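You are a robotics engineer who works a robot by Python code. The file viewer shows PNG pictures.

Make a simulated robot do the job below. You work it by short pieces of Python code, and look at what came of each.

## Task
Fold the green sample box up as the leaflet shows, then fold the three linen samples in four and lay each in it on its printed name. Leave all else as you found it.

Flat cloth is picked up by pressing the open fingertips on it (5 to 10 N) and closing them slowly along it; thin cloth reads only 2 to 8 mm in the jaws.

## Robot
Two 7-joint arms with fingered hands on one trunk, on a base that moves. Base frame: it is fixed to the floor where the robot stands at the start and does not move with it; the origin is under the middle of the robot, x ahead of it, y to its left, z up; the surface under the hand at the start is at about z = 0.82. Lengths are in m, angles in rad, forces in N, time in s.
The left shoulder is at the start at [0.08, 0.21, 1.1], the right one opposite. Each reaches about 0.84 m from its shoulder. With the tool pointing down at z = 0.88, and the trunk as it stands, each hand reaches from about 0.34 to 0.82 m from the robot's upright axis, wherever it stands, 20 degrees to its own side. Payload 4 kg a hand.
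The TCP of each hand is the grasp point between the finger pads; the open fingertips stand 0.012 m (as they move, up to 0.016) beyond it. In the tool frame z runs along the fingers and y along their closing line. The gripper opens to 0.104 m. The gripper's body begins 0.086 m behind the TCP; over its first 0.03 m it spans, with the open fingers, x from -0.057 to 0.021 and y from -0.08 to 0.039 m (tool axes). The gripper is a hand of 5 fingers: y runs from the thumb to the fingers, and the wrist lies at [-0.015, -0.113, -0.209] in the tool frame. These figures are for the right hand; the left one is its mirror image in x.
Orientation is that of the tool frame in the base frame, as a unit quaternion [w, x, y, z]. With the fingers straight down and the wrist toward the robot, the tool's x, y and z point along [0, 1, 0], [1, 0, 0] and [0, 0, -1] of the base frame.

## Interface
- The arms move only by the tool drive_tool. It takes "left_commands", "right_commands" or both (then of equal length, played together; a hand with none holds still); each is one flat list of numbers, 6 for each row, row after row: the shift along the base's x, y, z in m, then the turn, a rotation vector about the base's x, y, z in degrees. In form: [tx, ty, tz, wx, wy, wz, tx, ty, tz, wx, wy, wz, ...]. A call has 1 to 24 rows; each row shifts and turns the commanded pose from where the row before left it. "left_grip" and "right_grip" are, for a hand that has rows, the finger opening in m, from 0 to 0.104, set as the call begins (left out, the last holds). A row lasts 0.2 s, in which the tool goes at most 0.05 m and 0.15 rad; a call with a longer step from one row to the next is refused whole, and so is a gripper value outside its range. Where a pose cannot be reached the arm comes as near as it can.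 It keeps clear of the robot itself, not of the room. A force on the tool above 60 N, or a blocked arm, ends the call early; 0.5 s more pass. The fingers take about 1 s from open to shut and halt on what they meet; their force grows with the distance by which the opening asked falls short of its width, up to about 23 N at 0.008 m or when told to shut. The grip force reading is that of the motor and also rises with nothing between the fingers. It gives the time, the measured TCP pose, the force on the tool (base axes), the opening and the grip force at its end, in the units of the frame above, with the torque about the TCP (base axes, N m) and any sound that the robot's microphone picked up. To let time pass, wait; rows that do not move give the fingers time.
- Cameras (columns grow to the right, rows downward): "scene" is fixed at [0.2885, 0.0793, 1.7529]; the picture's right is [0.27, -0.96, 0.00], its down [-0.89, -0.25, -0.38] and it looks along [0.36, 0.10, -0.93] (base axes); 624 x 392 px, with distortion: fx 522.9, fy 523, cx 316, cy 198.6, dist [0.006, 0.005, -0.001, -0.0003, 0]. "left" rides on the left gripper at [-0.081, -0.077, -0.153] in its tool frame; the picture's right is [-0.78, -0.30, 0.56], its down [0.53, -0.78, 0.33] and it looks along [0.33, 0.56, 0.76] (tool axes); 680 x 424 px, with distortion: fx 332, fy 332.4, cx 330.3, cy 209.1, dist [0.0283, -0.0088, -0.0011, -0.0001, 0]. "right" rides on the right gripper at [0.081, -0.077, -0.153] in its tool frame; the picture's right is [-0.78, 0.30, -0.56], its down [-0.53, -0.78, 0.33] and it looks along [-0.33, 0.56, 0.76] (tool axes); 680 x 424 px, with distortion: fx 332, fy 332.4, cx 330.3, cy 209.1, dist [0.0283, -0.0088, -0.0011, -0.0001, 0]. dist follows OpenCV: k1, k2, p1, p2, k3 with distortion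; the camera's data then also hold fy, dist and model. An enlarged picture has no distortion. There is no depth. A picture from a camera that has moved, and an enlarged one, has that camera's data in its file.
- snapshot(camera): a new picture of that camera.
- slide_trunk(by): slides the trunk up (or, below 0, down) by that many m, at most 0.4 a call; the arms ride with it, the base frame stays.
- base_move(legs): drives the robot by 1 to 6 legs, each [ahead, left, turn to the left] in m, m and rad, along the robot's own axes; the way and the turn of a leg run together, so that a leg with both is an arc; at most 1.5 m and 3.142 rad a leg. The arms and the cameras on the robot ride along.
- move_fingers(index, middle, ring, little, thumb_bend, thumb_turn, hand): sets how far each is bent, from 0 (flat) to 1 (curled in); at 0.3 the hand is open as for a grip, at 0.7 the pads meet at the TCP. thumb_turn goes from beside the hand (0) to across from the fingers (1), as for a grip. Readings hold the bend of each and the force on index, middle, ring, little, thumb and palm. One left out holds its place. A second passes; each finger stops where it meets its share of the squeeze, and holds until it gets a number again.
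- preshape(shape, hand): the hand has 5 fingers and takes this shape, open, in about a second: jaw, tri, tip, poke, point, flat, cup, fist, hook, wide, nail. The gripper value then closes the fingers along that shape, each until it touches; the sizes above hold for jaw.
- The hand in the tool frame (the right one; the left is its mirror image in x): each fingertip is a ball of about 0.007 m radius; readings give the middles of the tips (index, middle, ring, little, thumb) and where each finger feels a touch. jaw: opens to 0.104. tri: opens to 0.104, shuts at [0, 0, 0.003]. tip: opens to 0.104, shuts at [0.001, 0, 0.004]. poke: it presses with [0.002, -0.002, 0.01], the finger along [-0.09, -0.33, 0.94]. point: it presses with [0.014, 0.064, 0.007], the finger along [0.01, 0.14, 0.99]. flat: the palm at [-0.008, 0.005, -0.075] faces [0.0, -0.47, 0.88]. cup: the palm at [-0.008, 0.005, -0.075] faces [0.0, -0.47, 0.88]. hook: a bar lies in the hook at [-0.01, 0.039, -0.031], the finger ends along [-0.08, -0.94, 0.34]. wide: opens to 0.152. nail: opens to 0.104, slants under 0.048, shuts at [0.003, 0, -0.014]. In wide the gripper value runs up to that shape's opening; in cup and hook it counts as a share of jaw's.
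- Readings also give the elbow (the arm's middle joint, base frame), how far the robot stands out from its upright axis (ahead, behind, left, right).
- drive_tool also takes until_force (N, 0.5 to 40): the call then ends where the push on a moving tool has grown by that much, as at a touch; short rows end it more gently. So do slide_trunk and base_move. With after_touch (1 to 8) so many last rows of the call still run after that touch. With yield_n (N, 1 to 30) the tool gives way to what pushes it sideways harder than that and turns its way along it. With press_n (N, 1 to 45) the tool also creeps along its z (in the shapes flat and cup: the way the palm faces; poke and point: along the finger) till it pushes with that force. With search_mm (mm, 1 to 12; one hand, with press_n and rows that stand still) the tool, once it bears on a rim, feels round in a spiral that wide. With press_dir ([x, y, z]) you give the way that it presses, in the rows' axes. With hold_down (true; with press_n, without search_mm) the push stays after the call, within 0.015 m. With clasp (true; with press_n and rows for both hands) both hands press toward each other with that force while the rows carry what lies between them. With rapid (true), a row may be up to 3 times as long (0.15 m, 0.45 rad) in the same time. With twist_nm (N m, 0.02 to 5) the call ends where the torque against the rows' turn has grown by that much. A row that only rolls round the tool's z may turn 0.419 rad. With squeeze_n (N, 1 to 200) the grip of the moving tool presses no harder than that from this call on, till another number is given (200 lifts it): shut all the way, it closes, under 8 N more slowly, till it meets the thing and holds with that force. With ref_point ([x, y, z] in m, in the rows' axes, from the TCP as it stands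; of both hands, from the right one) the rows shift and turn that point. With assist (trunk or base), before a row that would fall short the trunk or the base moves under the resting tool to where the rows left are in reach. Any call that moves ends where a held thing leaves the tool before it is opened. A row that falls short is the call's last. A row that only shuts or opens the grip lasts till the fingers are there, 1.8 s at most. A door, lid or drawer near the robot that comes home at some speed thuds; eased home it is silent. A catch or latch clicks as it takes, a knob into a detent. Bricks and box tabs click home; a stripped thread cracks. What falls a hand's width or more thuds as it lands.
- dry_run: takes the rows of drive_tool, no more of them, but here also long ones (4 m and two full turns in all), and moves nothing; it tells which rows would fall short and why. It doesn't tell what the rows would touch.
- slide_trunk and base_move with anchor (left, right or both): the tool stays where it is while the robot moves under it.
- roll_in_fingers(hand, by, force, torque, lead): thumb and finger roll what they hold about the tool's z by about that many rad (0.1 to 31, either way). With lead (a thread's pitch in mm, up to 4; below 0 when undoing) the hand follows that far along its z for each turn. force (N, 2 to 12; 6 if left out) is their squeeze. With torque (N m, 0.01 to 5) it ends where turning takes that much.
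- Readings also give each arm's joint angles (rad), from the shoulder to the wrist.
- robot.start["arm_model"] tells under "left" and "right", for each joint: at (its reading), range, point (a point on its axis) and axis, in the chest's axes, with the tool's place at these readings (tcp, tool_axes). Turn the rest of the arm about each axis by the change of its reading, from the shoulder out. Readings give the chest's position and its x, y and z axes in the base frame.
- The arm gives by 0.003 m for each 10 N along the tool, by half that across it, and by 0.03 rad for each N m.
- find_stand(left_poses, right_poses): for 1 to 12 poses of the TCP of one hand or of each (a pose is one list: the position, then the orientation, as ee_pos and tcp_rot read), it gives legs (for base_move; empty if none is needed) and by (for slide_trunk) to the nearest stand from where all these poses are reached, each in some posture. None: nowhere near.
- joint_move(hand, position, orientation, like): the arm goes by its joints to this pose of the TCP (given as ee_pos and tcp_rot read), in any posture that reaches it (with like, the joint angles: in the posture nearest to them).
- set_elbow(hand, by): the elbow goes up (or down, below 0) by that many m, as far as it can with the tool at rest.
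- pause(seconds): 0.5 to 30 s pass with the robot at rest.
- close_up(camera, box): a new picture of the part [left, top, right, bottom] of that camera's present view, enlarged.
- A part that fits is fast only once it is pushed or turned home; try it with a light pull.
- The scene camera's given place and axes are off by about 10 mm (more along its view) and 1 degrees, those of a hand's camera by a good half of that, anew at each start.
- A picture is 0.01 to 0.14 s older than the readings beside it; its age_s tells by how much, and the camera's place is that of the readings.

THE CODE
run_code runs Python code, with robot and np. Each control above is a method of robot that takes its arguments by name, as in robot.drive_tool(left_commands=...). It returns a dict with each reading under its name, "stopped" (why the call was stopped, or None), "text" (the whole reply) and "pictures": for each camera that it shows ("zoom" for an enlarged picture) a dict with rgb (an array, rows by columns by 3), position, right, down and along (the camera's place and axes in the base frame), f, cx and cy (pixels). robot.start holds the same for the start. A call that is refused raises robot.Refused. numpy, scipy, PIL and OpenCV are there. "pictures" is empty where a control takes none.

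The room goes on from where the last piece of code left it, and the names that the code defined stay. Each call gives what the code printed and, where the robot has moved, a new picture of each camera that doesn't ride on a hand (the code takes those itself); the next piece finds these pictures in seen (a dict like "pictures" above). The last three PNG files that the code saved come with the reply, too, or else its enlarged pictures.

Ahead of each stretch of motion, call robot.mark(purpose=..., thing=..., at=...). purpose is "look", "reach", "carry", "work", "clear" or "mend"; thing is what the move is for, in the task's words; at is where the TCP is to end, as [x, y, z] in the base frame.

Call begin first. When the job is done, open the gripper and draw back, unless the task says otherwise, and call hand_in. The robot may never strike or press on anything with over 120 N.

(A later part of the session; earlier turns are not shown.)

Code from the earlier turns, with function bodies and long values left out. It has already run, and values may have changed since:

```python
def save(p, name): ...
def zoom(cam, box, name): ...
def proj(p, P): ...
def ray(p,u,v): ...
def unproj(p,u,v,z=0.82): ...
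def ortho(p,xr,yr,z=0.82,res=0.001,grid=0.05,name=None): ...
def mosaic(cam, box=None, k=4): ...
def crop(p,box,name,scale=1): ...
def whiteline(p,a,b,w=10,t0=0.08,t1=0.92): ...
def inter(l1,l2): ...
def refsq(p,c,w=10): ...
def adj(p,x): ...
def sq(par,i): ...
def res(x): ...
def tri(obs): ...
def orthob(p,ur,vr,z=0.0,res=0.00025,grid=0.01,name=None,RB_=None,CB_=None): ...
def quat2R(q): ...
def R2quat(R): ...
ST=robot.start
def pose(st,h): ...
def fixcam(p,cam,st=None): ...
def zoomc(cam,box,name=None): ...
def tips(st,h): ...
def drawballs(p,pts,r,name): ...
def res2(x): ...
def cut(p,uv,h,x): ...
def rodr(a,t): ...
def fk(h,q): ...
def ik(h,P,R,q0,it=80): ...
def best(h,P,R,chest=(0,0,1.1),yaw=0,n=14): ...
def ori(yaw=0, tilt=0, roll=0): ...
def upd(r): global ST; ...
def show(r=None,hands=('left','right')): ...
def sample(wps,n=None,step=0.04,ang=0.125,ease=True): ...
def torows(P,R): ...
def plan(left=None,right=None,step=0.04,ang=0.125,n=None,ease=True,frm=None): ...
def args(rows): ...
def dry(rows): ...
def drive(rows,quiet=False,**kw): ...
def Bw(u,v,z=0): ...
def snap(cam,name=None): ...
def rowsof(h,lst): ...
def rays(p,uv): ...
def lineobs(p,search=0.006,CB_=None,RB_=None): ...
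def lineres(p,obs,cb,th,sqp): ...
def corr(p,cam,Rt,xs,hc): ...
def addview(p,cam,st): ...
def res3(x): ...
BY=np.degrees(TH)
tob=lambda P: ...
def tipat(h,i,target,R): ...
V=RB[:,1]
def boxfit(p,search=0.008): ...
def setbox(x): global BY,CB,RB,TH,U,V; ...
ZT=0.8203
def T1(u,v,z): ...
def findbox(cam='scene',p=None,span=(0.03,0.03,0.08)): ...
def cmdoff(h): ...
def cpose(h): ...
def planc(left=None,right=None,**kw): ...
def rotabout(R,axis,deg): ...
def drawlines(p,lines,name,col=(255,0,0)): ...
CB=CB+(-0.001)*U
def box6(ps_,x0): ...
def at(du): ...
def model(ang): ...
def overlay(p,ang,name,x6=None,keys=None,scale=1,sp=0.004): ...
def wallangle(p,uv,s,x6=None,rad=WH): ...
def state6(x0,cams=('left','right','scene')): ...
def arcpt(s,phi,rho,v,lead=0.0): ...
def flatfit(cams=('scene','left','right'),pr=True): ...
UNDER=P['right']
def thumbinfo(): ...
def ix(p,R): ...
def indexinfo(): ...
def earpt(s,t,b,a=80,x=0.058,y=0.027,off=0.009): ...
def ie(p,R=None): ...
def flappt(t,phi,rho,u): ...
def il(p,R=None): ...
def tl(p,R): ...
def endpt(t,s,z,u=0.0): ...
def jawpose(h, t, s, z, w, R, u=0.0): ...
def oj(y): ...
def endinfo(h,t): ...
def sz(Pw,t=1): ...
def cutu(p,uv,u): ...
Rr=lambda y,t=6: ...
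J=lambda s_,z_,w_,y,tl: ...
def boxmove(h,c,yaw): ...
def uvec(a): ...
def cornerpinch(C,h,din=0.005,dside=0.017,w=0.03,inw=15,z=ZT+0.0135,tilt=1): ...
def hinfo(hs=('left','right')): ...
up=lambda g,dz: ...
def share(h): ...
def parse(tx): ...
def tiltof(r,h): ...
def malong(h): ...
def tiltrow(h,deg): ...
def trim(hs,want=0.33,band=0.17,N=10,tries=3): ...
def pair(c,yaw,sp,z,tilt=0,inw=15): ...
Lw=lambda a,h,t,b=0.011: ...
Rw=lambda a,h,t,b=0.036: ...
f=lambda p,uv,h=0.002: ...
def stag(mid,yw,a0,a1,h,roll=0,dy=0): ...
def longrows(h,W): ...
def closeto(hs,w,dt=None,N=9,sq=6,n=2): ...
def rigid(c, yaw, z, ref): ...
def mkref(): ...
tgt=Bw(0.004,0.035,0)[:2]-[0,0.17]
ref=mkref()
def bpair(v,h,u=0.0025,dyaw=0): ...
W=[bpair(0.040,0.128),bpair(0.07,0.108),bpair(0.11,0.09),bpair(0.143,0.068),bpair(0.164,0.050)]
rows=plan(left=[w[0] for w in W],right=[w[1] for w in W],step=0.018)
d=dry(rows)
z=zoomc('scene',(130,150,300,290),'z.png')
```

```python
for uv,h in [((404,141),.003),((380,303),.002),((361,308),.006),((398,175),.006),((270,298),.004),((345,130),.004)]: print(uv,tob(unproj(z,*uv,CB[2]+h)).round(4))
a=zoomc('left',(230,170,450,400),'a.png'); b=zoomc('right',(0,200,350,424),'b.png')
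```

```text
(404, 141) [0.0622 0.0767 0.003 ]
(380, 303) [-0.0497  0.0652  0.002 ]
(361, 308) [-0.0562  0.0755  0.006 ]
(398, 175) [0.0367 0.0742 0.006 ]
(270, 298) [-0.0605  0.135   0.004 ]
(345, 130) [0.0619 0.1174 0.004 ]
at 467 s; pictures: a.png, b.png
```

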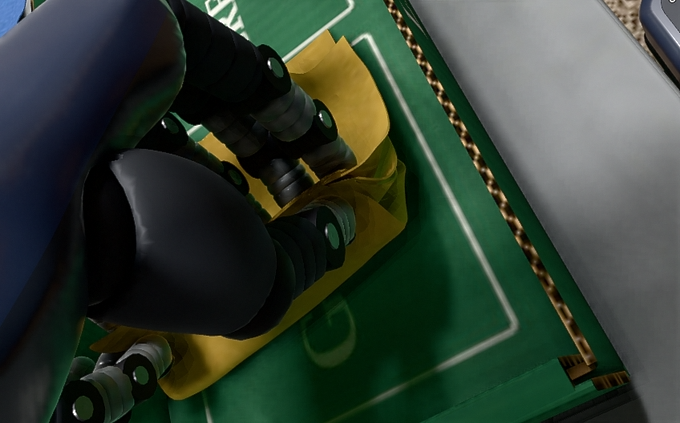

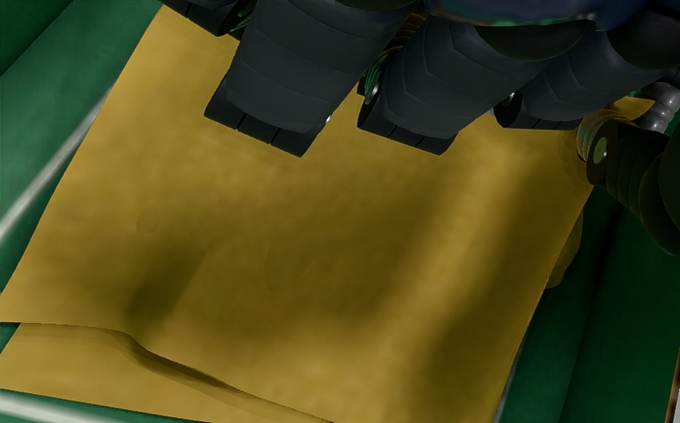

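```python
rl=np.array([np.r_[V*d_,0,0,0] for d_ in(0.004,0.007,0.006,0.003)]); rr=np.array([np.r_[V*d_+[0,0,-0.0004],0,0,0] for d_ in(0.003,0.005,0.004,0.002)])
r=drive({'left':rl,'right':rr},quiet=True); hinfo()
z=zoomc('scene',(130,150,300,290),'z.png'); a=zoomc('left',(230,170,450,400),'a.png'); b=zoomc('right',(0,200,350,424),'b.png')
print(tob(np.array([ST['left_ee_pos'],ST['right_ee_pos']])).round(4))
```

```text
left t 468.4 P [0.5022, 0.396, 0.8739] F [0.2, -0.5, 0.2] w 0.0059 gf 11.6 ff [0.1, 0.1, 0.0, 0.1, 0.0, 0.1] tipz [0.0491 0.049  0.0533 0.065  0.0516] tipy [0.0115, 0.0115, 0.0048, 0.0072, -0.005]
right t 468.4 P [0.5904, 0.398, 0.8719] F [0.0, -0.2, 0.4] w 0.0073 gf 11.6 ff [0.0, 0.0, 0.0, 0.0, 0.0, 0.0] tipz [0.048  0.0484 0.0514 0.0641 0.0498] tipy [0.0099, 0.0063, 0.0056, 0.0074, -0.0053]
[[-0.0404  0.1838  0.0511]
 [ 0.0477  0.1797  0.0491]]
at 468 s; pictures: scene, z.png, a.png, b.png
```

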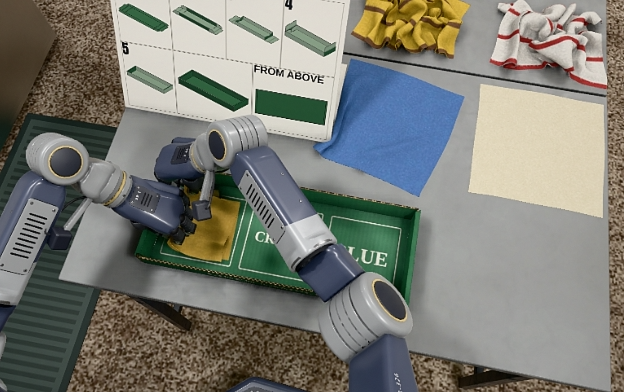

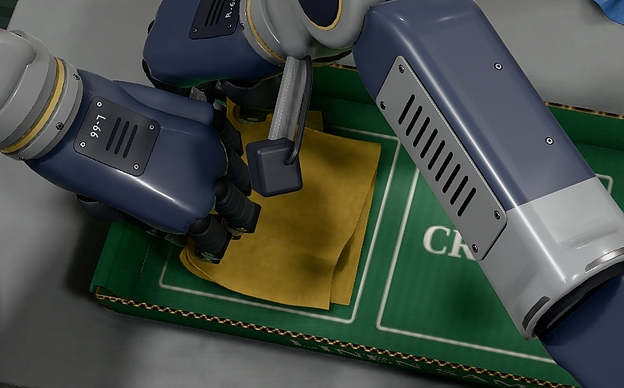

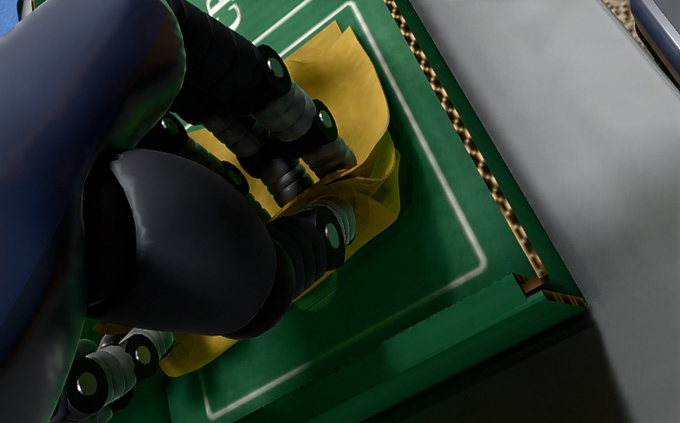

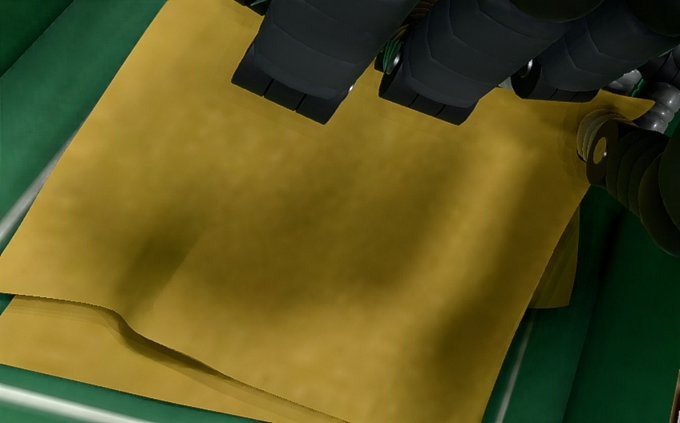

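```python
for uv in [(321,112),(381,143),(349,304),(330,309)]: print(tob(unproj(z,*uv,CB[2]+0.003)).round(4))
print('far lower corner',tob(unproj(b,570,305,CB[2]+0.003)).round(4),'near',tob(unproj(a,398,215,CB[2]+0.003)).round(4),tob(unproj(a,396,150,CB[2]+0.003)).round(4),tob(unproj(a,170,375,CB[2]+0.015)).round(4))
def bp2(v,h,u=0.0025,th=0,sp=0.0875):
    # the pair of pinches on a line across the box; th leans both hands toward +v
    return (Bw(u-sp/2,v,h),ori(BY-90,th)),(Bw(u+sp/2,v,h),ori(BY+90,-th))
Wb=[bp2(0.172,0.085),bp2(0.15,0.128),bp2(0.05,0.135,-0.005,8),bp2(-0.06,0.132,-0.011,22),bp2(-0.085,0.12,-0.012,25)]
Wf=[bp2(-0.04,0.098,-0.012,25),bp2(0.0,0.066,-0.012,25),bp2(0.035,0.038,-0.012,25),bp2(0.06,0.025,-0.012,25),bp2(0.085,0.022,-0.012,22)]
d=robot.dry_run(**args({'left':longrows('left',[w[0] for w in Wb+Wf]),'right':longrows('right',[w[1] for w in Wb+Wf])})); print(d['text'])
print(ST['right_joint angles'],ST['left_joint angles'])
for w in Wf+Wb[-1:]:
    o=best('right',*w[1],chest=np.array(ST['chest position'])); o2=best('left',*w[0],chest=np.array(ST['chest position']))
    print(None if o is None else (round(o[0],2),o[1].round(2),o[2].round(2)),None if o2 is None else round(o2[0],2))
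```

```text
[0.0719 0.137  0.003 ]
[0.0578 0.0915 0.003 ]
[-0.0544  0.0844  0.003 ]
[-0.0599  0.0955  0.003 ]
far lower corner [0.0759 0.1368 0.003 ] near [-0.0451  0.183   0.003 ] [-0.0552  0.1606  0.003 ] [0.066  0.1947 0.015 ]
every row is in reach
left fingertips at the last pose, as now bent (base frame): [[0.488, 0.283, 0.844], [0.505, 0.285, 0.844], [0.522, 0.293, 0.845], [0.535, 0.297, 0.857], [0.494, 0.3, 0.841]]
right fingertips at the last pose, as now bent (base frame): [[0.574, 0.31, 0.839], [0.591, 0.308, 0.84], [0.609, 0.309, 0.843], [0.623, 0.316, 0.854], [0.58, 0.297, 0.846]]
[-0.419, 1.08, -0.754, 0.637, 1.136, -1.107, -0.887] [1.173, 0.731, -1.211, 1.6, 1.346, -1.676, -1.274]
(np.float64(0.26), array([-0.98,  1.21,  1.21,  1.14, -0.88, -1.74, -1.66]), array([0.31, 0.2 , 1.1 ])) 0.87
(np.float64(0.33), array([-0.98,  1.12,  1.1 ,  1.01, -0.73, -1.68, -1.5 ]), array([0.31, 0.19, 1.08])) 0.79
(np.float64(0.57), array([-1.03,  1.27,  1.48,  0.87, -1.07, -1.44, -1.51]), array([0.3 , 0.21, 1.13])) 0.72
(np.float64(0.58), array([-1.01,  1.21,  1.34,  0.76, -0.95, -1.43, -1.4 ]), array([0.31, 0.2 , 1.11])) 0.63
(np.float64(0.63), array([-1.  ,  1.23,  1.38,  0.7 , -0.95, -1.38, -1.38]), array([0.31, 0.2 , 1.12])) 0.52
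(np.float64(0.2), array([-0.94,  1.25,  1.25,  1.23, -0.95, -1.8 , -1.8 ]), array([0.32, 0.2 , 1.12])) 0.86
at 468 s; pictures: scene
```

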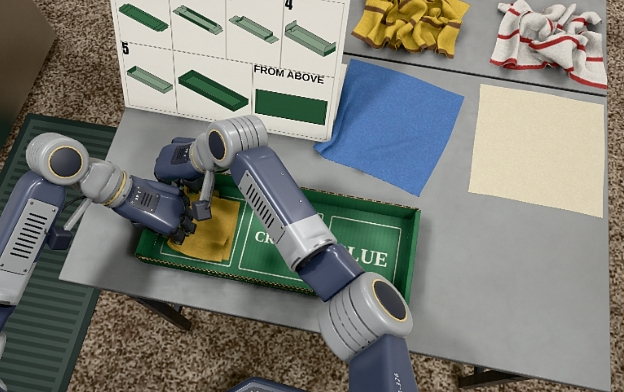

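```python
robot.mark(purpose='mend',thing='gold linen sample (lay it again with both halves even)',at=Wf[-1][1][0].round(4).tolist())
rows=plan(left=[w[0] for w in Wb],right=[w[1] for w in Wb],step=0.026)
d=dry(rows)
if 'fall short' not in d['text']:
    r=drive(rows,quiet=True); hinfo()
z=zoomc('scene',(200,170,400,320),'z.png'); a=snap('left','a.png'); b=snap('right','b.png')
```

```text
DRY 14 rows: every row is in reach
left fingertips at the last pose, as now bent (base frame): [[0.5, 0.114, 0.943], [0.517, 0.115, 0.943], [0.533, 0.123, 0.944], [0.547, 0.128, 0.956], [0.506, 0.13, 0.939]]
right fingertips at the last pose, as now bent (base frame): [[0.586, 0.138, 0.937], [0.602, 0.137, 0.938], [0.62, 0.137, 0.941], [0.635, 0.145, 0.951], [0.592, 0.126, 0.945]]
left t 471.7 P [0.504, 0.1249, 0.9409] F [-0.3, -0.1, -0.7] w 0.0039 gf 11.7 ff [0.1, 0.1, 0.0, 0.1, 0.0, 0.0] tipz [0.1198 0.1195 0.1227 0.1336 0.1167] tipy [0.0108, 0.0101, 0.0044, 0.0051, -0.005]
right t 471.7 P [0.5933, 0.1306, 0.9436] F [-0.1, -0.3, -1.1] w 0.0072 gf 11.5 ff [0.0, 0.0, 0.0, 0.0, 0.0, 0.0] tipz [0.1158 0.1175 0.1202 0.1306 0.124 ] tipy [0.0099, 0.0063, 0.0056, 0.0074, -0.0053]
at 472 s; pictures: scene, z.png, a.png, b.png
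```

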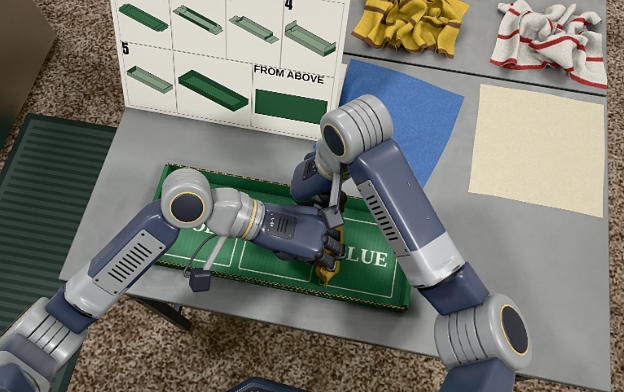

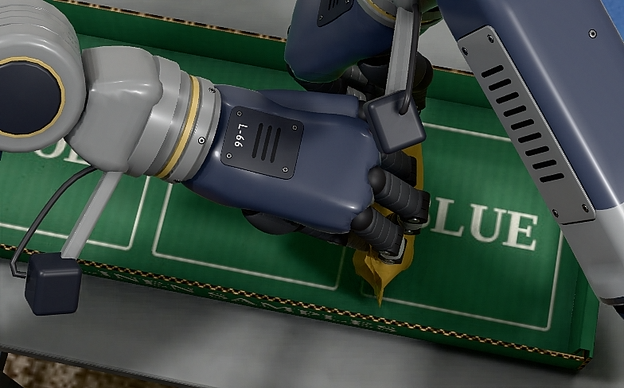

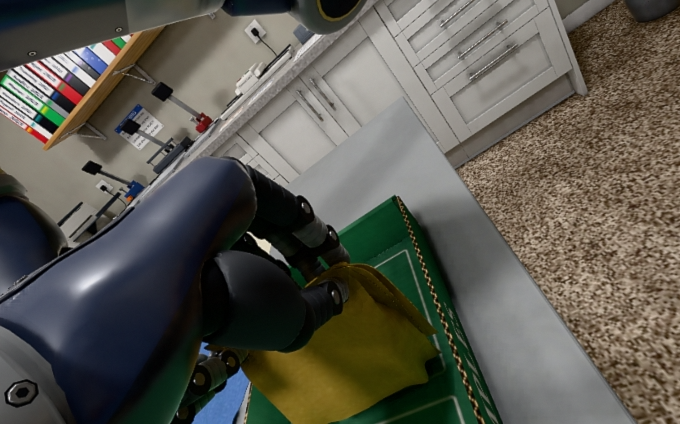

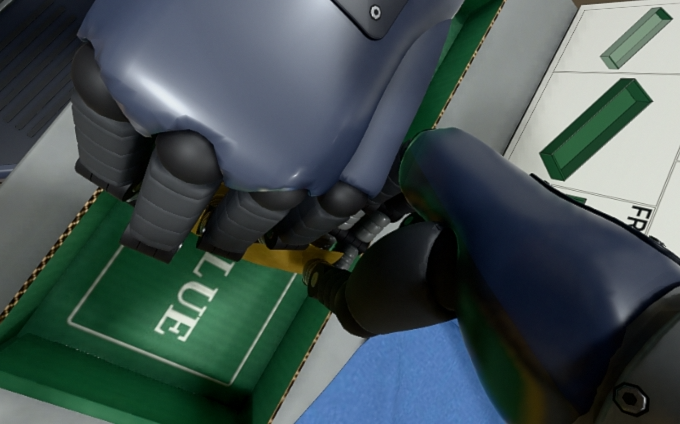

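```python
a=zoomc('left',(280,240,460,400),'a.png'); z=zoomc('scene',(300,235,360,290),'z.png')
```

```text
at 472 s; pictures: a.png, z.png
```

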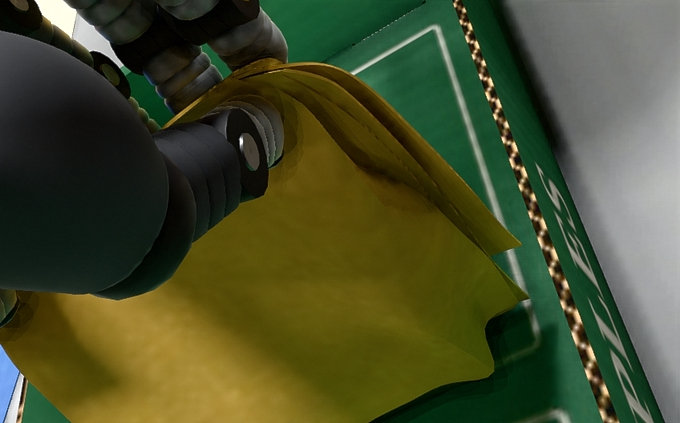

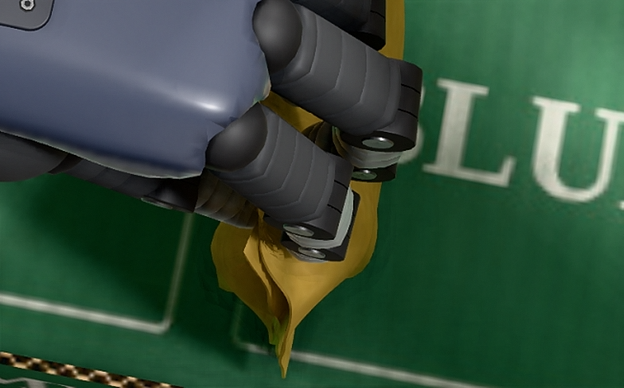

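```python
Wf=[bp2(-0.055,0.104,-0.010,25),bp2(-0.02,0.088,-0.010,25),bp2(0.015,0.064,-0.011,25),bp2(0.05,0.038,-0.012,25),bp2(0.08,0.026,-0.012,23)]
rows=plan(left=[w[0] for w in Wf],right=[w[1] for w in Wf],step=0.02)
d=dry(rows)
if 'fall short' not in d['text']:
    r=drive(rows,quiet=True); hinfo()
z=zoomc('scene',(200,170,400,320),'z.png'); a=zoomc('left',(230,170,450,400),'a.png'); b=zoomc('right',(0,200,350,424),'b.png')
print(tob(np.array([ST['left_ee_pos'],ST['right_ee_pos']])).round(4))
```

```text
DRY 11 rows: every row is in reach
left fingertips at the last pose, as now bent (base frame): [[0.49, 0.28, 0.849], [0.507, 0.282, 0.849], [0.523, 0.291, 0.851], [0.537, 0.296, 0.862], [0.496, 0.297, 0.847]]
right fingertips at the last pose, as now bent (base frame): [[0.574, 0.305, 0.842], [0.59, 0.304, 0.843], [0.608, 0.304, 0.846], [0.623, 0.312, 0.857], [0.58, 0.292, 0.85]]
left t 474.9 P [0.4944, 0.2925, 0.849] F [-0.6, -0.5, -0.7] w 0.004 gf 11.9 ff [0.0, 0.1, 0.0, 0.1, 0.0, 0.0] tipz [0.0275 0.027  0.0302 0.0411 0.0249] tipy [0.0108, 0.0101, 0.0044, 0.0051, -0.005]
right t 474.9 P [0.5799, 0.2971, 0.8492] F [0.5, -0.1, -0.5] w 0.0072 gf 12.0 ff [0.0, 0.1, 0.0, 0.0, 0.0, 0.0] tipz [0.0216 0.0234 0.0263 0.0372 0.0294] tipy [0.0099, 0.0063, 0.0056, 0.0074, -0.0053]
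[[-0.0554  0.0811  0.0262]
 [ 0.0302  0.0797  0.0264]]
at 475 s; pictures: scene, z.png, a.png, b.png
```

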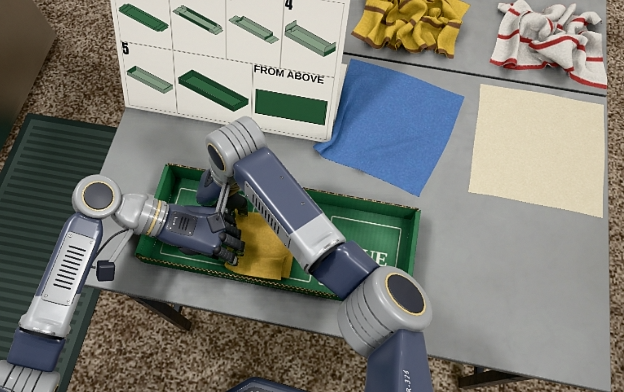

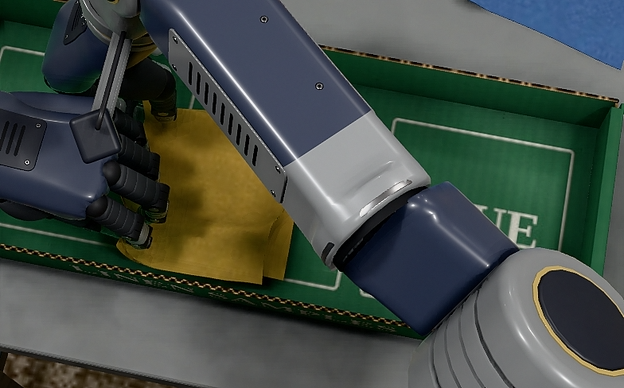

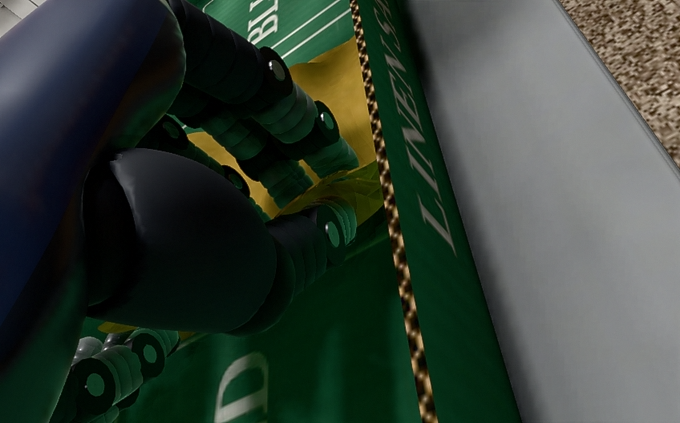

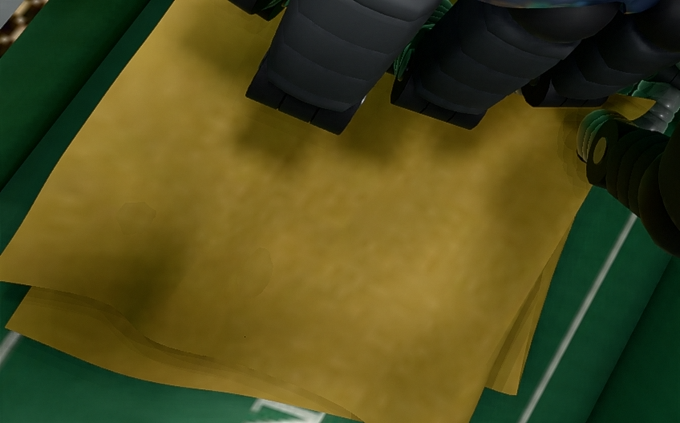

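```python
for nm,uv,h in [('lower far corner',(517,394),.002),('2nd layer near corner',(6,327),.004),('top near corner',(0,282),.007),('ends',(350,420),.006),('ends2',(200,388),.004),('top far edge',(470,420),.006)]: print(nm,tob(unproj(b,*uv,CB[2]+h)).round(4))
for uv in [(263,284),(284,279),(293,222),(175,108),(207,110),(118,245)]: print(tob(unproj(z,*uv,CB[2]+0.005)).round(4))
z2=zoomc('scene',(215,235,305,292),'z.png')
```

```text
lower far corner [ 0.0594 -0.004   0.002 ]
2nd layer near corner [-0.0656 -0.0294  0.004 ]
top near corner [-0.0716 -0.0196  0.007 ]
ends [ 0.016  -0.0237  0.006 ]
ends2 [-0.0219 -0.0288  0.004 ]
top far edge [ 0.0477 -0.0135  0.006 ]
[-0.0723 -0.0159  0.005 ]
[-0.0662 -0.0291  0.005 ]
[-0.0259 -0.0268  0.005 ]
[0.0401 0.0732 0.005 ]
[0.043  0.0505 0.005 ]
[-0.0649  0.0874  0.005 ]
at 475 s; pictures: z.png
```

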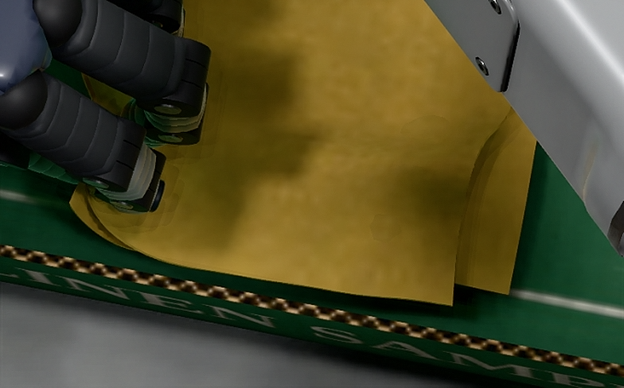

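```python
robot.mark(purpose='carry',thing='gold linen sample onto GOLD',at=Bw(0.04,0.18,0.048).round(4).tolist())
Wf=[bp2(0.11,0.024,-0.012,14,0.0865),bp2(0.14,0.025,-0.011,4,0.0865),bp2(0.165,0.037,-0.009,0,0.0865),bp2(0.181,0.047,-0.005,0,0.0865)]
rows=plan(left=[w[0] for w in Wf],right=[w[1] for w in Wf],step=0.016,ang=0.09)
d=dry(rows)
if 'fall short' not in d['text']:
    r=drive(rows,quiet=True); hinfo()
z=zoomc('scene',(130,150,300,290),'z.png'); a=zoomc('left',(230,170,450,400),'a.png'); b=zoomc('right',(0,200,350,424),'b.png')
print(tob(np.array([ST['left_ee_pos'],ST['right_ee_pos']])).round(4))
```

```text
DRY 8 rows: every row is in reach
left fingertips at the last pose, as now bent (base frame): [[0.49, 0.381, 0.865], [0.507, 0.383, 0.865], [0.523, 0.39, 0.871], [0.537, 0.39, 0.883], [0.496, 0.398, 0.869]]
right fingertips at the last pose, as now bent (base frame): [[0.575, 0.409, 0.866], [0.591, 0.407, 0.866], [0.609, 0.406, 0.868], [0.624, 0.409, 0.881], [0.581, 0.394, 0.868]]
left t 477.0 P [0.4945, 0.3959, 0.8686] F [0.3, 0.7, 0.0] w 0.004 gf 11.8 ff [0.1, 0.1, 0.1, 0.0, 0.1, 0.0] tipz [0.0424 0.0437 0.0483 0.06   0.0463] tipy [0.0108, 0.0107, 0.0044, 0.0051, -0.005]
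right t 477.0 P [0.5821, 0.3995, 0.8701] F [-0.6, 0.6, -0.1] w 0.0072 gf 11.9 ff [0.0, 0.0, 0.0, 0.0, 0.0, 0.0] tipz [0.0461 0.0464 0.0491 0.0616 0.0481] tipy [0.0099, 0.0063, 0.0056, 0.0074, -0.0053]
[[-0.0481  0.1842  0.0458]
 [ 0.0395  0.1817  0.0473]]
at 477 s; pictures: scene, z.png, a.png, b.png
```

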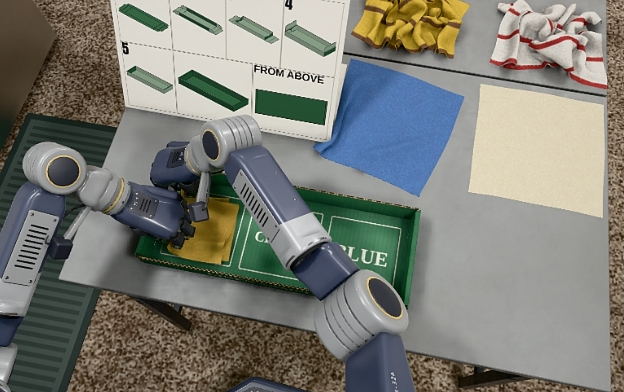

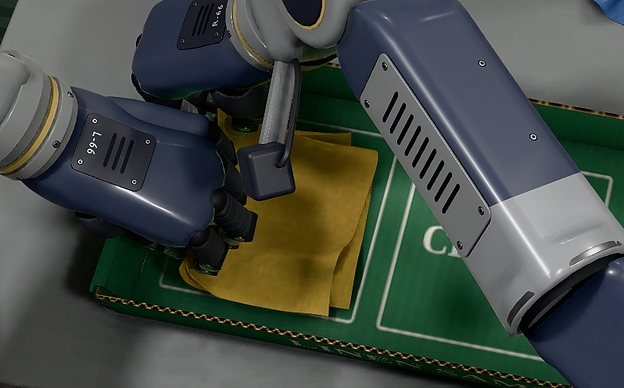

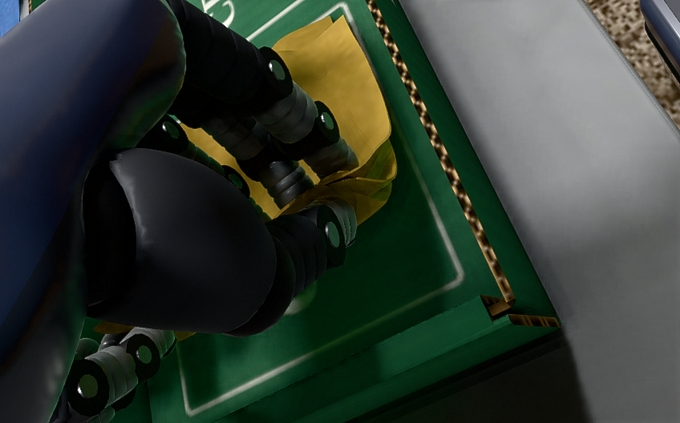

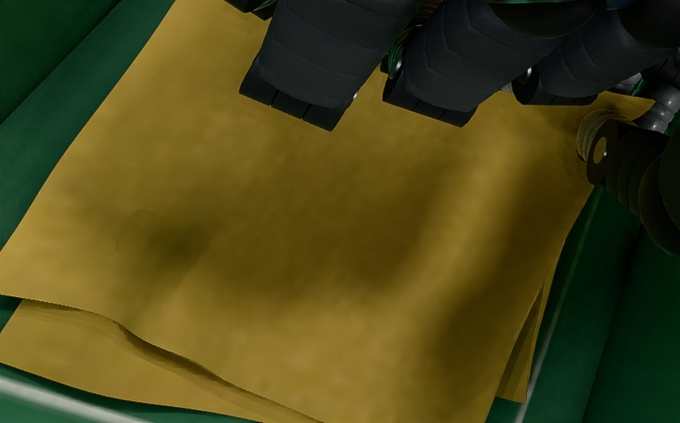

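```python
robot.mark(purpose='clear',thing='gold linen sample',at=(np.array(ST['right_ee_pos'])+[0,-0.03,0.06]).round(4).tolist())
rw=np.array([[0,0,0,0,0,0],[0,0,0.001,0,0,0],[0,0,0.008,0,0,0],[0,0,0.02,0,0,0],[0,0,0.02,0,0,0]])
r=drive({'left':rw,'right':rw},quiet=True,left_grip=0.028,right_grip=0.028); hinfo()
z=zoomc('scene',(130,150,300,290),'z.png'); a=snap('left','a.png'); b=snap('right','b.png')
```

```text
left t 479.2 P [0.4955, 0.3924, 0.9192] F [-0.2, 0.1, -1.0] w 0.027 gf 0.1 ff [0.0, 0.0, 0.0, 0.0, 0.1, 0.0] tipz [0.0941 0.0962 0.0989 0.1117 0.0957] tipy [0.0208, 0.0204, 0.0206, 0.0241, -0.0216]
right t 479.2 P [0.5821, 0.3991, 0.9173] F [-0.7, -0.8, -0.3] w 0.0285 gf 0.0 ff [0.0, 0.0, 0.0, 0.0, 0.1, 0.0] tipz [0.0928 0.0923 0.0964 0.1091 0.094 ] tipy [0.021, 0.0204, 0.0215, 0.0241, -0.022]
at 479 s; pictures: scene, z.png, a.png, b.png
```

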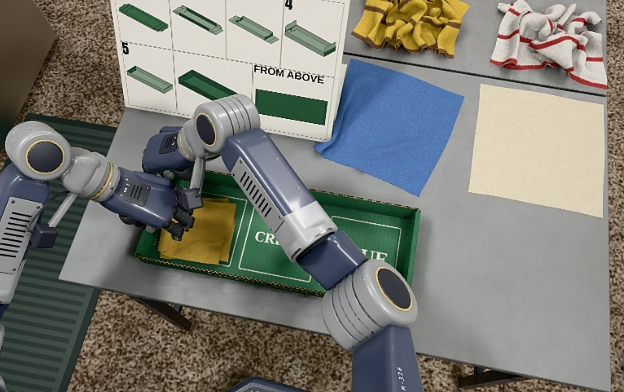

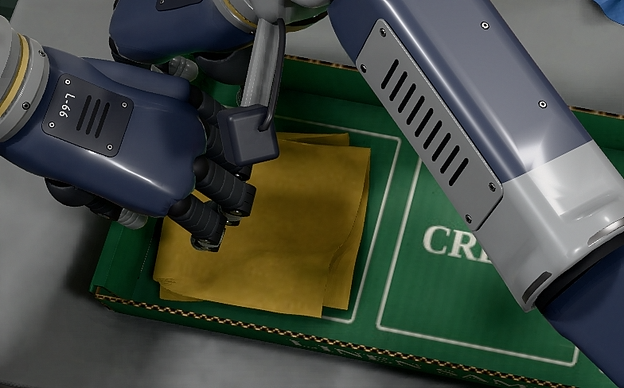

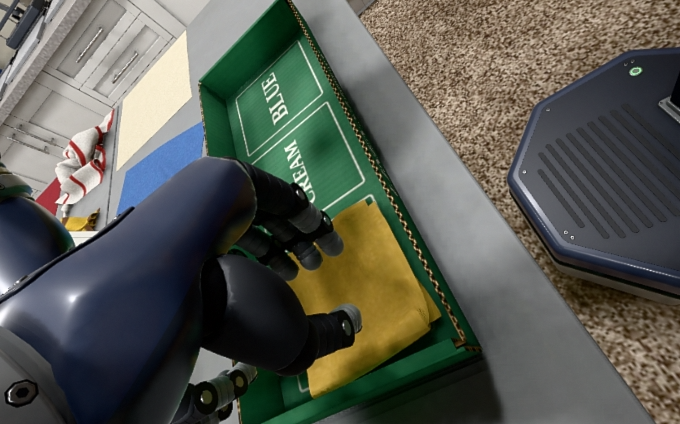

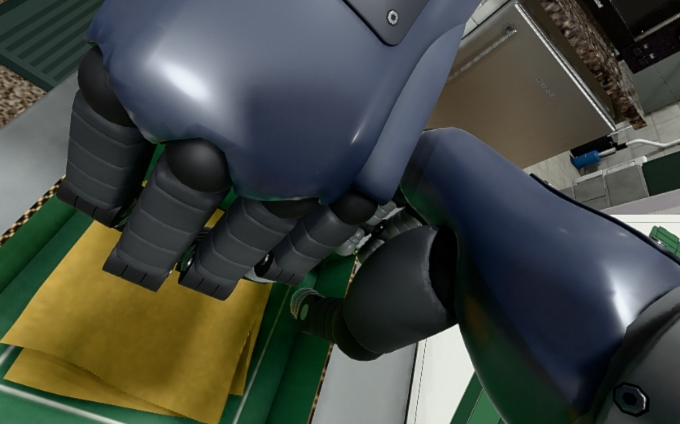

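```python
save(UNDER,'u.png'); print(UNDER['position'],UNDER['along'])
CREAM=dict(nl=np.array([0.7388,-0.098]),nr=np.array([0.7524,-0.3464]),fl=np.array([0.9868,-0.0848]),fr=np.array([1.0012,-0.3332]))
for ch in [(0.19,-0.09,1.22),(0.17,-0.09,1.22),(0.19,-0.05,1.22)]:
    out=[]
    for h,P_,y,t in [('left',(0.863,-0.11,ZT+.012),-2,0),('right',(0.876,-0.322,ZT+.012),8,0),('left',(0.86,-0.11,ZT+.13),-2,10),('right',(0.87,-0.322,ZT+.13),8,10),('left',(0.60,-0.09,ZT+.025),-2,20),('right',(0.61,-0.30,ZT+.025),8,20),('left',(0.60,-0.2,ZT+.012),-87,0),('right',(0.69,-0.2,ZT+.012),93,0),('right',(0.69,-0.2,ZT+.15),93,0)]:
        o=best(h,P_,ori(y,t),chest=np.array(ch),n=10); out.append('--' if o is None else '%.2f'%o[0])
    print(ch,out)
a=zoomc('left',(270,180,480,410),'a.png')
```

```text
[0.2579 0.1928 0.9028] [ 0.9114 -0.0166 -0.4113]
(0.19, -0.09, 1.22) ['0.62', '0.81', '0.88', '0.88', '0.60', '0.51', '1.07', '0.27', '0.22']
(0.17, -0.09, 1.22) ['0.45', '0.66', '0.91', '0.88', '0.74', '0.56', '0.89', '0.47', '0.14']
(0.19, -0.05, 1.22) ['0.46', '0.77', '0.87', '0.90', '0.80', '0.55', '1.08', '0.61', '0.20']
at 479 s; pictures: u.png, a.png
```

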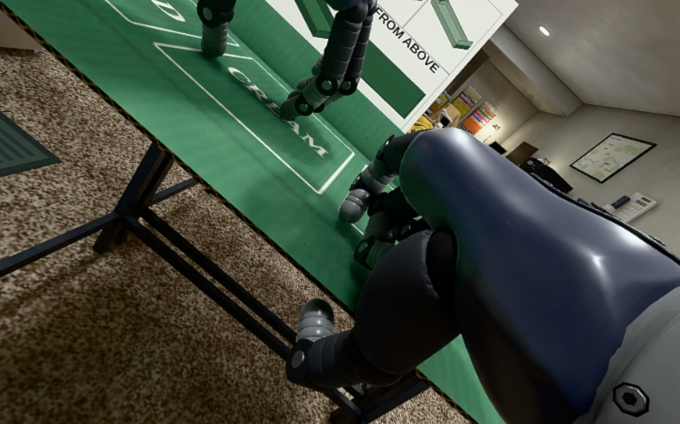

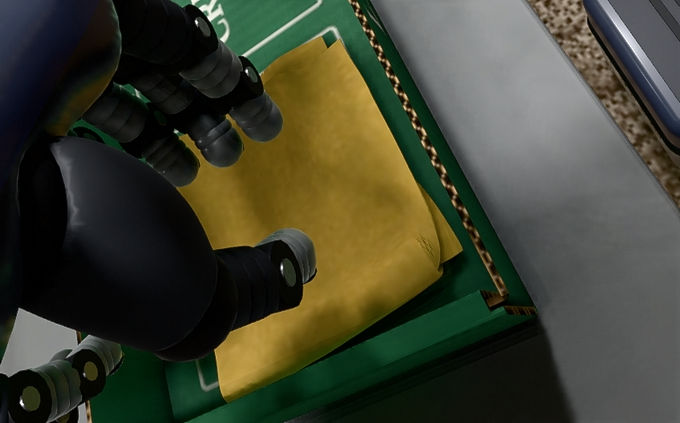

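```python
def midpinch(C,h,dside=0.018,inw=5,z=ZT+0.0135,tilt=0.0):
    ml=(C['nl']+C['fl'])/2; mr=(C['nr']+C['fr'])/2
    if 'ml' in C: ml,mr=C['ml'],C['mr']
    e2=(ml-mr)/np.linalg.norm(ml-mr); yaw=np.degrees(np.arctan2(e2[1],e2[0]))-90
    return (np.r_[ml-e2*dside,z],ori(yaw-inw,tilt)) if h=='left' else (np.r_[mr+e2*dside,z],ori(yaw+inw,tilt))
CREAM['ml']=np.array([0.8633,-0.0918]); CREAM['mr']=np.array([0.8765,-0.3412])
gl=midpinch(CREAM,'left'); gr=midpinch(CREAM,'right'); print(gl[0],gr[0])
robot.mark(purpose='reach',thing='middle line of the cream linen sample',at=gr[0].round(4).tolist())
r=upd(robot.base_move(legs=[[0.087,-0.24,0.003]])); print(r['stopped'],r['robot x, y, heading']); hinfo()
zc=zoomc('scene',(130,150,300,290),'z.png')
wr=[(np.array([0.72,0.0,ZT+0.10]),ori(72)),(np.array([0.80,-0.22,ZT+0.085]),ori(34)),(gr[0]+[-0.012,0.012,0.04],ori(11)),up(gr,0.022)]
wl=[(np.array([0.60,0.15,ZT+0.10]),ori(-72)),(np.array([0.72,0.03,ZT+0.085]),ori(-34)),(gl[0]+[-0.025,0.02,0.042],ori(-6)),up(gl,0.022)]
rows=plan(left=wl,right=wr,step=0.045)
d=dry(rows)
```

```text
[ 0.8643 -0.1098  0.8338] [ 0.8755 -0.3232  0.8338]
None [0.1766, -0.0669, 0.002]
left t 481.5 P [0.5808, 0.1593, 0.9185] F [-0.1, 0.8, -0.4] w 0.0269 gf 0.0 ff [0.0, 0.0, 0.0, 0.0, 0.1, 0.1] tipz [0.0934 0.0955 0.0982 0.1109 0.095 ] tipy [0.0208, 0.0204, 0.0206, 0.0241, -0.0216]
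right t 481.5 P [0.6676, 0.167, 0.9188] F [-0.6, 0.4, -0.3] w 0.0285 gf 0.1 ff [0.1, 0.1, 0.0, 0.0, 0.0, 0.0] tipz [0.0944 0.0939 0.098  0.1106 0.0954] tipy [0.021, 0.0204, 0.0215, 0.0241, -0.022]
DRY 14 rows: every row is in reach
left fingertips at the last pose, as now bent (base frame): [[0.885, -0.115, 0.852], [0.885, -0.098, 0.852], [0.886, -0.081, 0.856], [0.889, -0.068, 0.869], [0.842, -0.108, 0.853]]
right fingertips at the last pose, as now bent (base frame): [[0.895, -0.313, 0.852], [0.897, -0.33, 0.852], [0.901, -0.347, 0.856], [0.905, -0.362, 0.868], [0.853, -0.325, 0.853]]
at 481 s; pictures: scene, z.png
```

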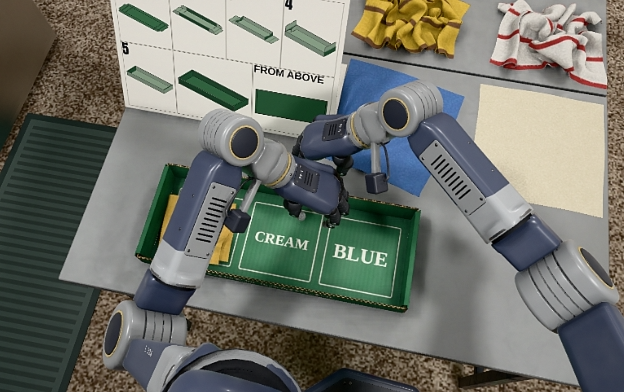

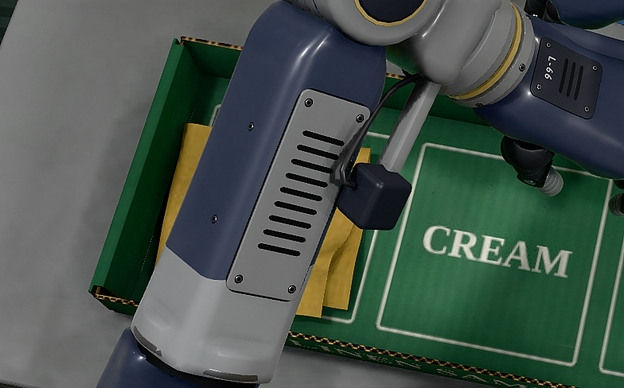

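```python
rr=plan(right=wr,step=0.045,n=15)['right']; rl=plan(left=wl,step=0.045,n=len(rr)-2)['left']
n=max(len(rr),len(rl)+2); pad=lambda a,k,n:np.r_[np.zeros((k,6)),a,np.zeros((n-k-len(a),6))]
rows={'left':pad(rl,2,n),'right':pad(rr,0,n)}
d=dry(rows)
if 'fall short' not in d['text']:
    r=drive(rows,quiet=True,left_grip=0.045,right_grip=0.045,squeeze_n=200); hinfo()
l=snap('left','l.png'); q=snap('right','r.png'); zc=zoomc('scene',(130,150,300,290),'z.png')
print(tiltof(ST,'left'),tiltof(ST,'right'))
```

```text
DRY 15 rows: every row is in reach
left fingertips at the last pose, as now bent (base frame): [[0.885, -0.115, 0.852], [0.885, -0.098, 0.852], [0.886, -0.081, 0.856], [0.889, -0.067, 0.869], [0.842, -0.108, 0.853]]
right fingertips at the last pose, as now bent (base frame): [[0.895, -0.314, 0.851], [0.897, -0.331, 0.851], [0.901, -0.347, 0.855], [0.905, -0.362, 0.867], [0.853, -0.326, 0.852]]
left t 485.7 P [0.866, -0.109, 0.8588] F [0.3, -0.1, 0.4] w 0.0428 gf 0.1 ff [0.0, 0.0, 0.0, 0.0, 0.0, 0.0] tipz [0.0348 0.0347 0.038  0.0512 0.0357] tipy [0.0294, 0.0296, 0.0298, 0.0311, -0.0296]
right t 485.7 P [0.8751, -0.3226, 0.8569] F [0.3, 1.5, -0.3] w 0.0441 gf 0.0 ff [0.0, 0.1, 0.0, 0.0, 0.0, 0.1] tipz [0.0326 0.0326 0.0362 0.0484 0.0334] tipy [0.03, 0.0301, 0.0298, 0.032, -0.0298]
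[-0.4  -0.09] [-0.07  0.09]
at 486 s; pictures: scene, l.png, r.png, z.png
```

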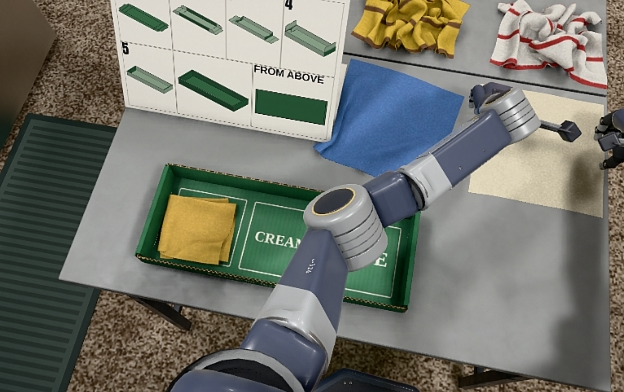

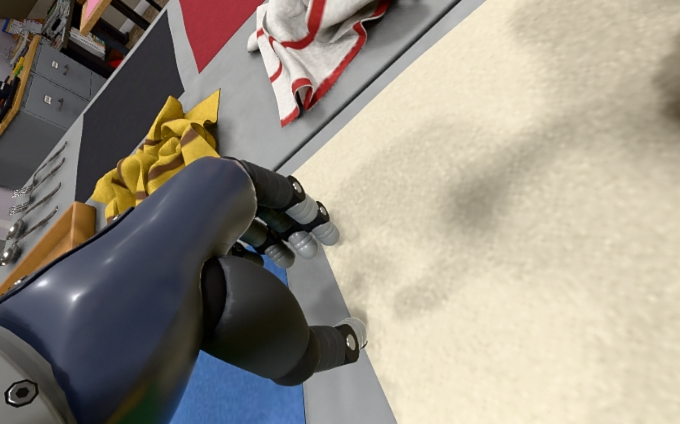

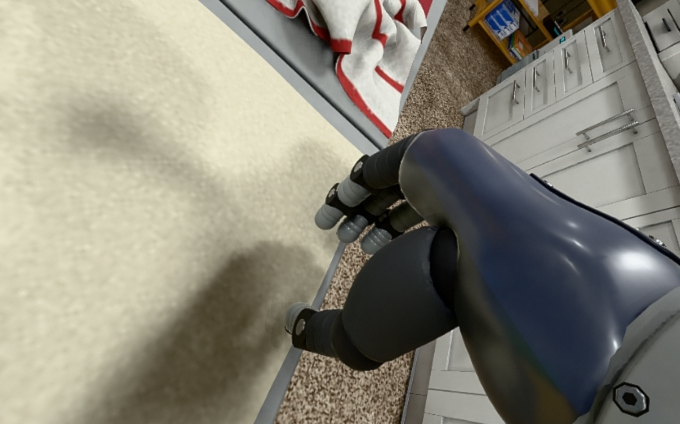

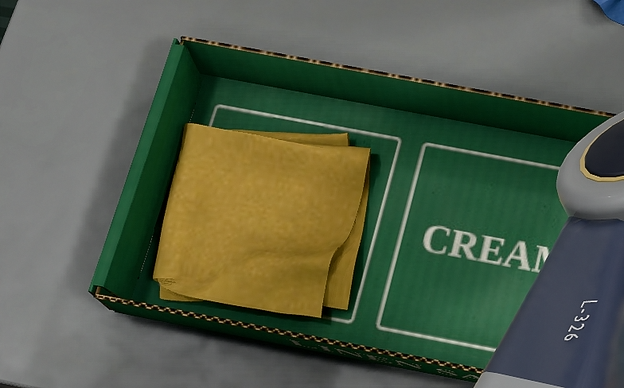

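```python
for uv in [(398,423),(352,312),(325,250),(488,0),(310,160)]: print('L',np.round(unproj(l,*uv,ZT+.001),4))
for uv in [(252,423),(312,303),(203,0),(358,148)]: print('R',np.round(unproj(q,*uv,ZT+.001),4))
def trim(hs,want=0.42,band=0.25,N=9,tries=2):
    for k in range(tries):
        rows={}; need=False
        for h in hs:
            m,d,F,f=malong(h); dt=0
            if abs(f-want)>band:
                dt=0.85*(f-want)*d*max(F,7)*(1.72+0.78*(0.057/d)**2); need=True
                if f<0.05 or f>0.95: dt*=1.4
            print('  trim',h,'share %.2f F %.1f d %.4f tilt'%(f,F,d),tiltof(ST,h),'-> %.2f'%dt)
            rows[h]=np.array([tiltrow(h,dt),[0]*6],float)
        if not need: return
        drive(rows,quiet=True,press_n=N)
    for h in hs: print('  after',h,np.round(malong(h),3),tiltof(ST,h))
gl=midpinch(CREAM,'left',tilt=0.1); gr=midpinch(CREAM,'right',tilt=0.0)
r=drive(plan(left=[gl],right=[gr],step=0.014),quiet=True); hinfo()
r=drive({h:np.zeros((3,6)) for h in('left','right')},quiet=True,press_n=9); hinfo()
trim(['left','right'])
```

```text
L [ 0.7914 -0.0984  0.8213]
L [ 0.8553 -0.0966  0.8213]
L [ 0.905  -0.0943  0.8213]
L [ 0.998  -0.2834  0.8213]
L [ 0.9871 -0.1115  0.8213]
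R [ 0.7999 -0.344   0.8213]
R [ 0.8688 -0.3438  0.8213]
R [ 0.9987 -0.162   0.8213]
R [ 1.0035 -0.3172  0.8213]
left t 486.7 P [0.8629, -0.1087, 0.8337] F [-0.3, 1.4, 0.6] w 0.043 gf 0.0 ff [0.0, 0.0, 0.0, 0.0, 0.1, 0.0] tipz [0.0101 0.0101 0.0136 0.0269 0.0102] tipy [0.0294, 0.0296, 0.0298, 0.0311, -0.0296]
right t 486.7 P [0.8761, -0.3242, 0.832] F [0.3, -1.2, 0.3] w 0.0441 gf 0.1 ff [0.1, 0.0, 0.0, 0.0, 0.0, 0.0] tipz [0.0078 0.0078 0.0114 0.0236 0.0085] tipy [0.03, 0.0301, 0.0298, 0.032, -0.0298]
left t 487.8 P [0.8625, -0.1096, 0.831] F [-0.7, 0.1, 9.0] w 0.0447 gf 0.1 ff [0.1, 0.0, 0.1, 0.0, 0.0, 0.0] tipz [0.0074 0.0074 0.0108 0.0241 0.0073] tipy [0.0294, 0.0296, 0.0298, 0.0311, -0.0309]
right t 487.8 P [0.8765, -0.3241, 0.8321] F [0.0, -1.8, 8.8] w 0.0441 gf 0.0 ff [0.1, 0.0, 0.0, 0.0, 0.2, 0.0] tipz [0.0084 0.0073 0.0116 0.0238 0.0085] tipy [0.0303, 0.0288, 0.0298, 0.032, -0.0307]
  trim left share 0.18 F 9.0 d 0.0604 tilt [0.48 0.17] -> 0.00
  trim right share 0.29 F 8.8 d 0.0602 tilt [ 0.16 -0.01] -> 0.00
at 488 s; pictures: scene
```

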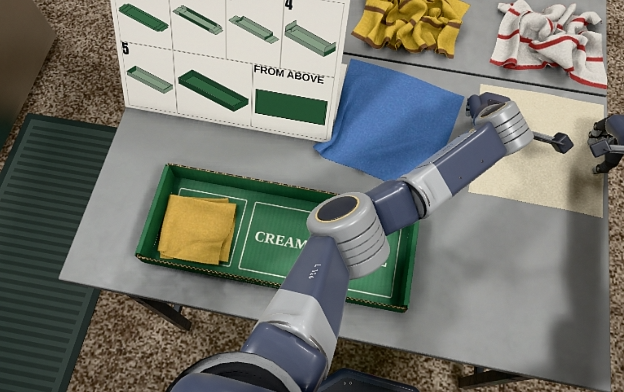

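```python
robot.mark(purpose='work',thing='middle line of the cream linen sample (pinch)',at=gr[0].round(4).tolist())
closeto(['left','right'],0.033,{'left':-0.15,'right':0.0})
a=zoomc('left',(220,170,520,380),'a.png'); b=zoomc('right',(170,170,470,380),'b.png'); z=zoomc('scene',(440,70,624,230),'z.png')
```

```text
left t 488.7 P [0.8624, -0.1098, 0.8305] F [-1.5, 0.3, 8.5] w 0.033 gf 5.5 ff [0.0, 0.0, 0.1, 0.0, 0.1, 0.0] tipz [0.0073 0.0072 0.0098 0.0226 0.0081] tipy [0.0205, 0.0219, 0.0185, 0.0208, -0.0234]
right t 488.7 P [0.8766, -0.3218, 0.8317] F [0.8, 0.5, 6.7] w 0.0324 gf 4.0 ff [0.8, 0.0, 0.0, 0.0, 0.0, 0.1] tipz [0.0086 0.0085 0.0114 0.0235 0.0092] tipy [0.0205, 0.0221, 0.0189, 0.0225, -0.0181]
   left [-0.174  0.045  8.5    0.04 ] [0.32 0.17]
   right [0.058 0.039 6.7   0.719] [0.25 0.06]
at 489 s; pictures: scene, a.png, b.png, z.png
```

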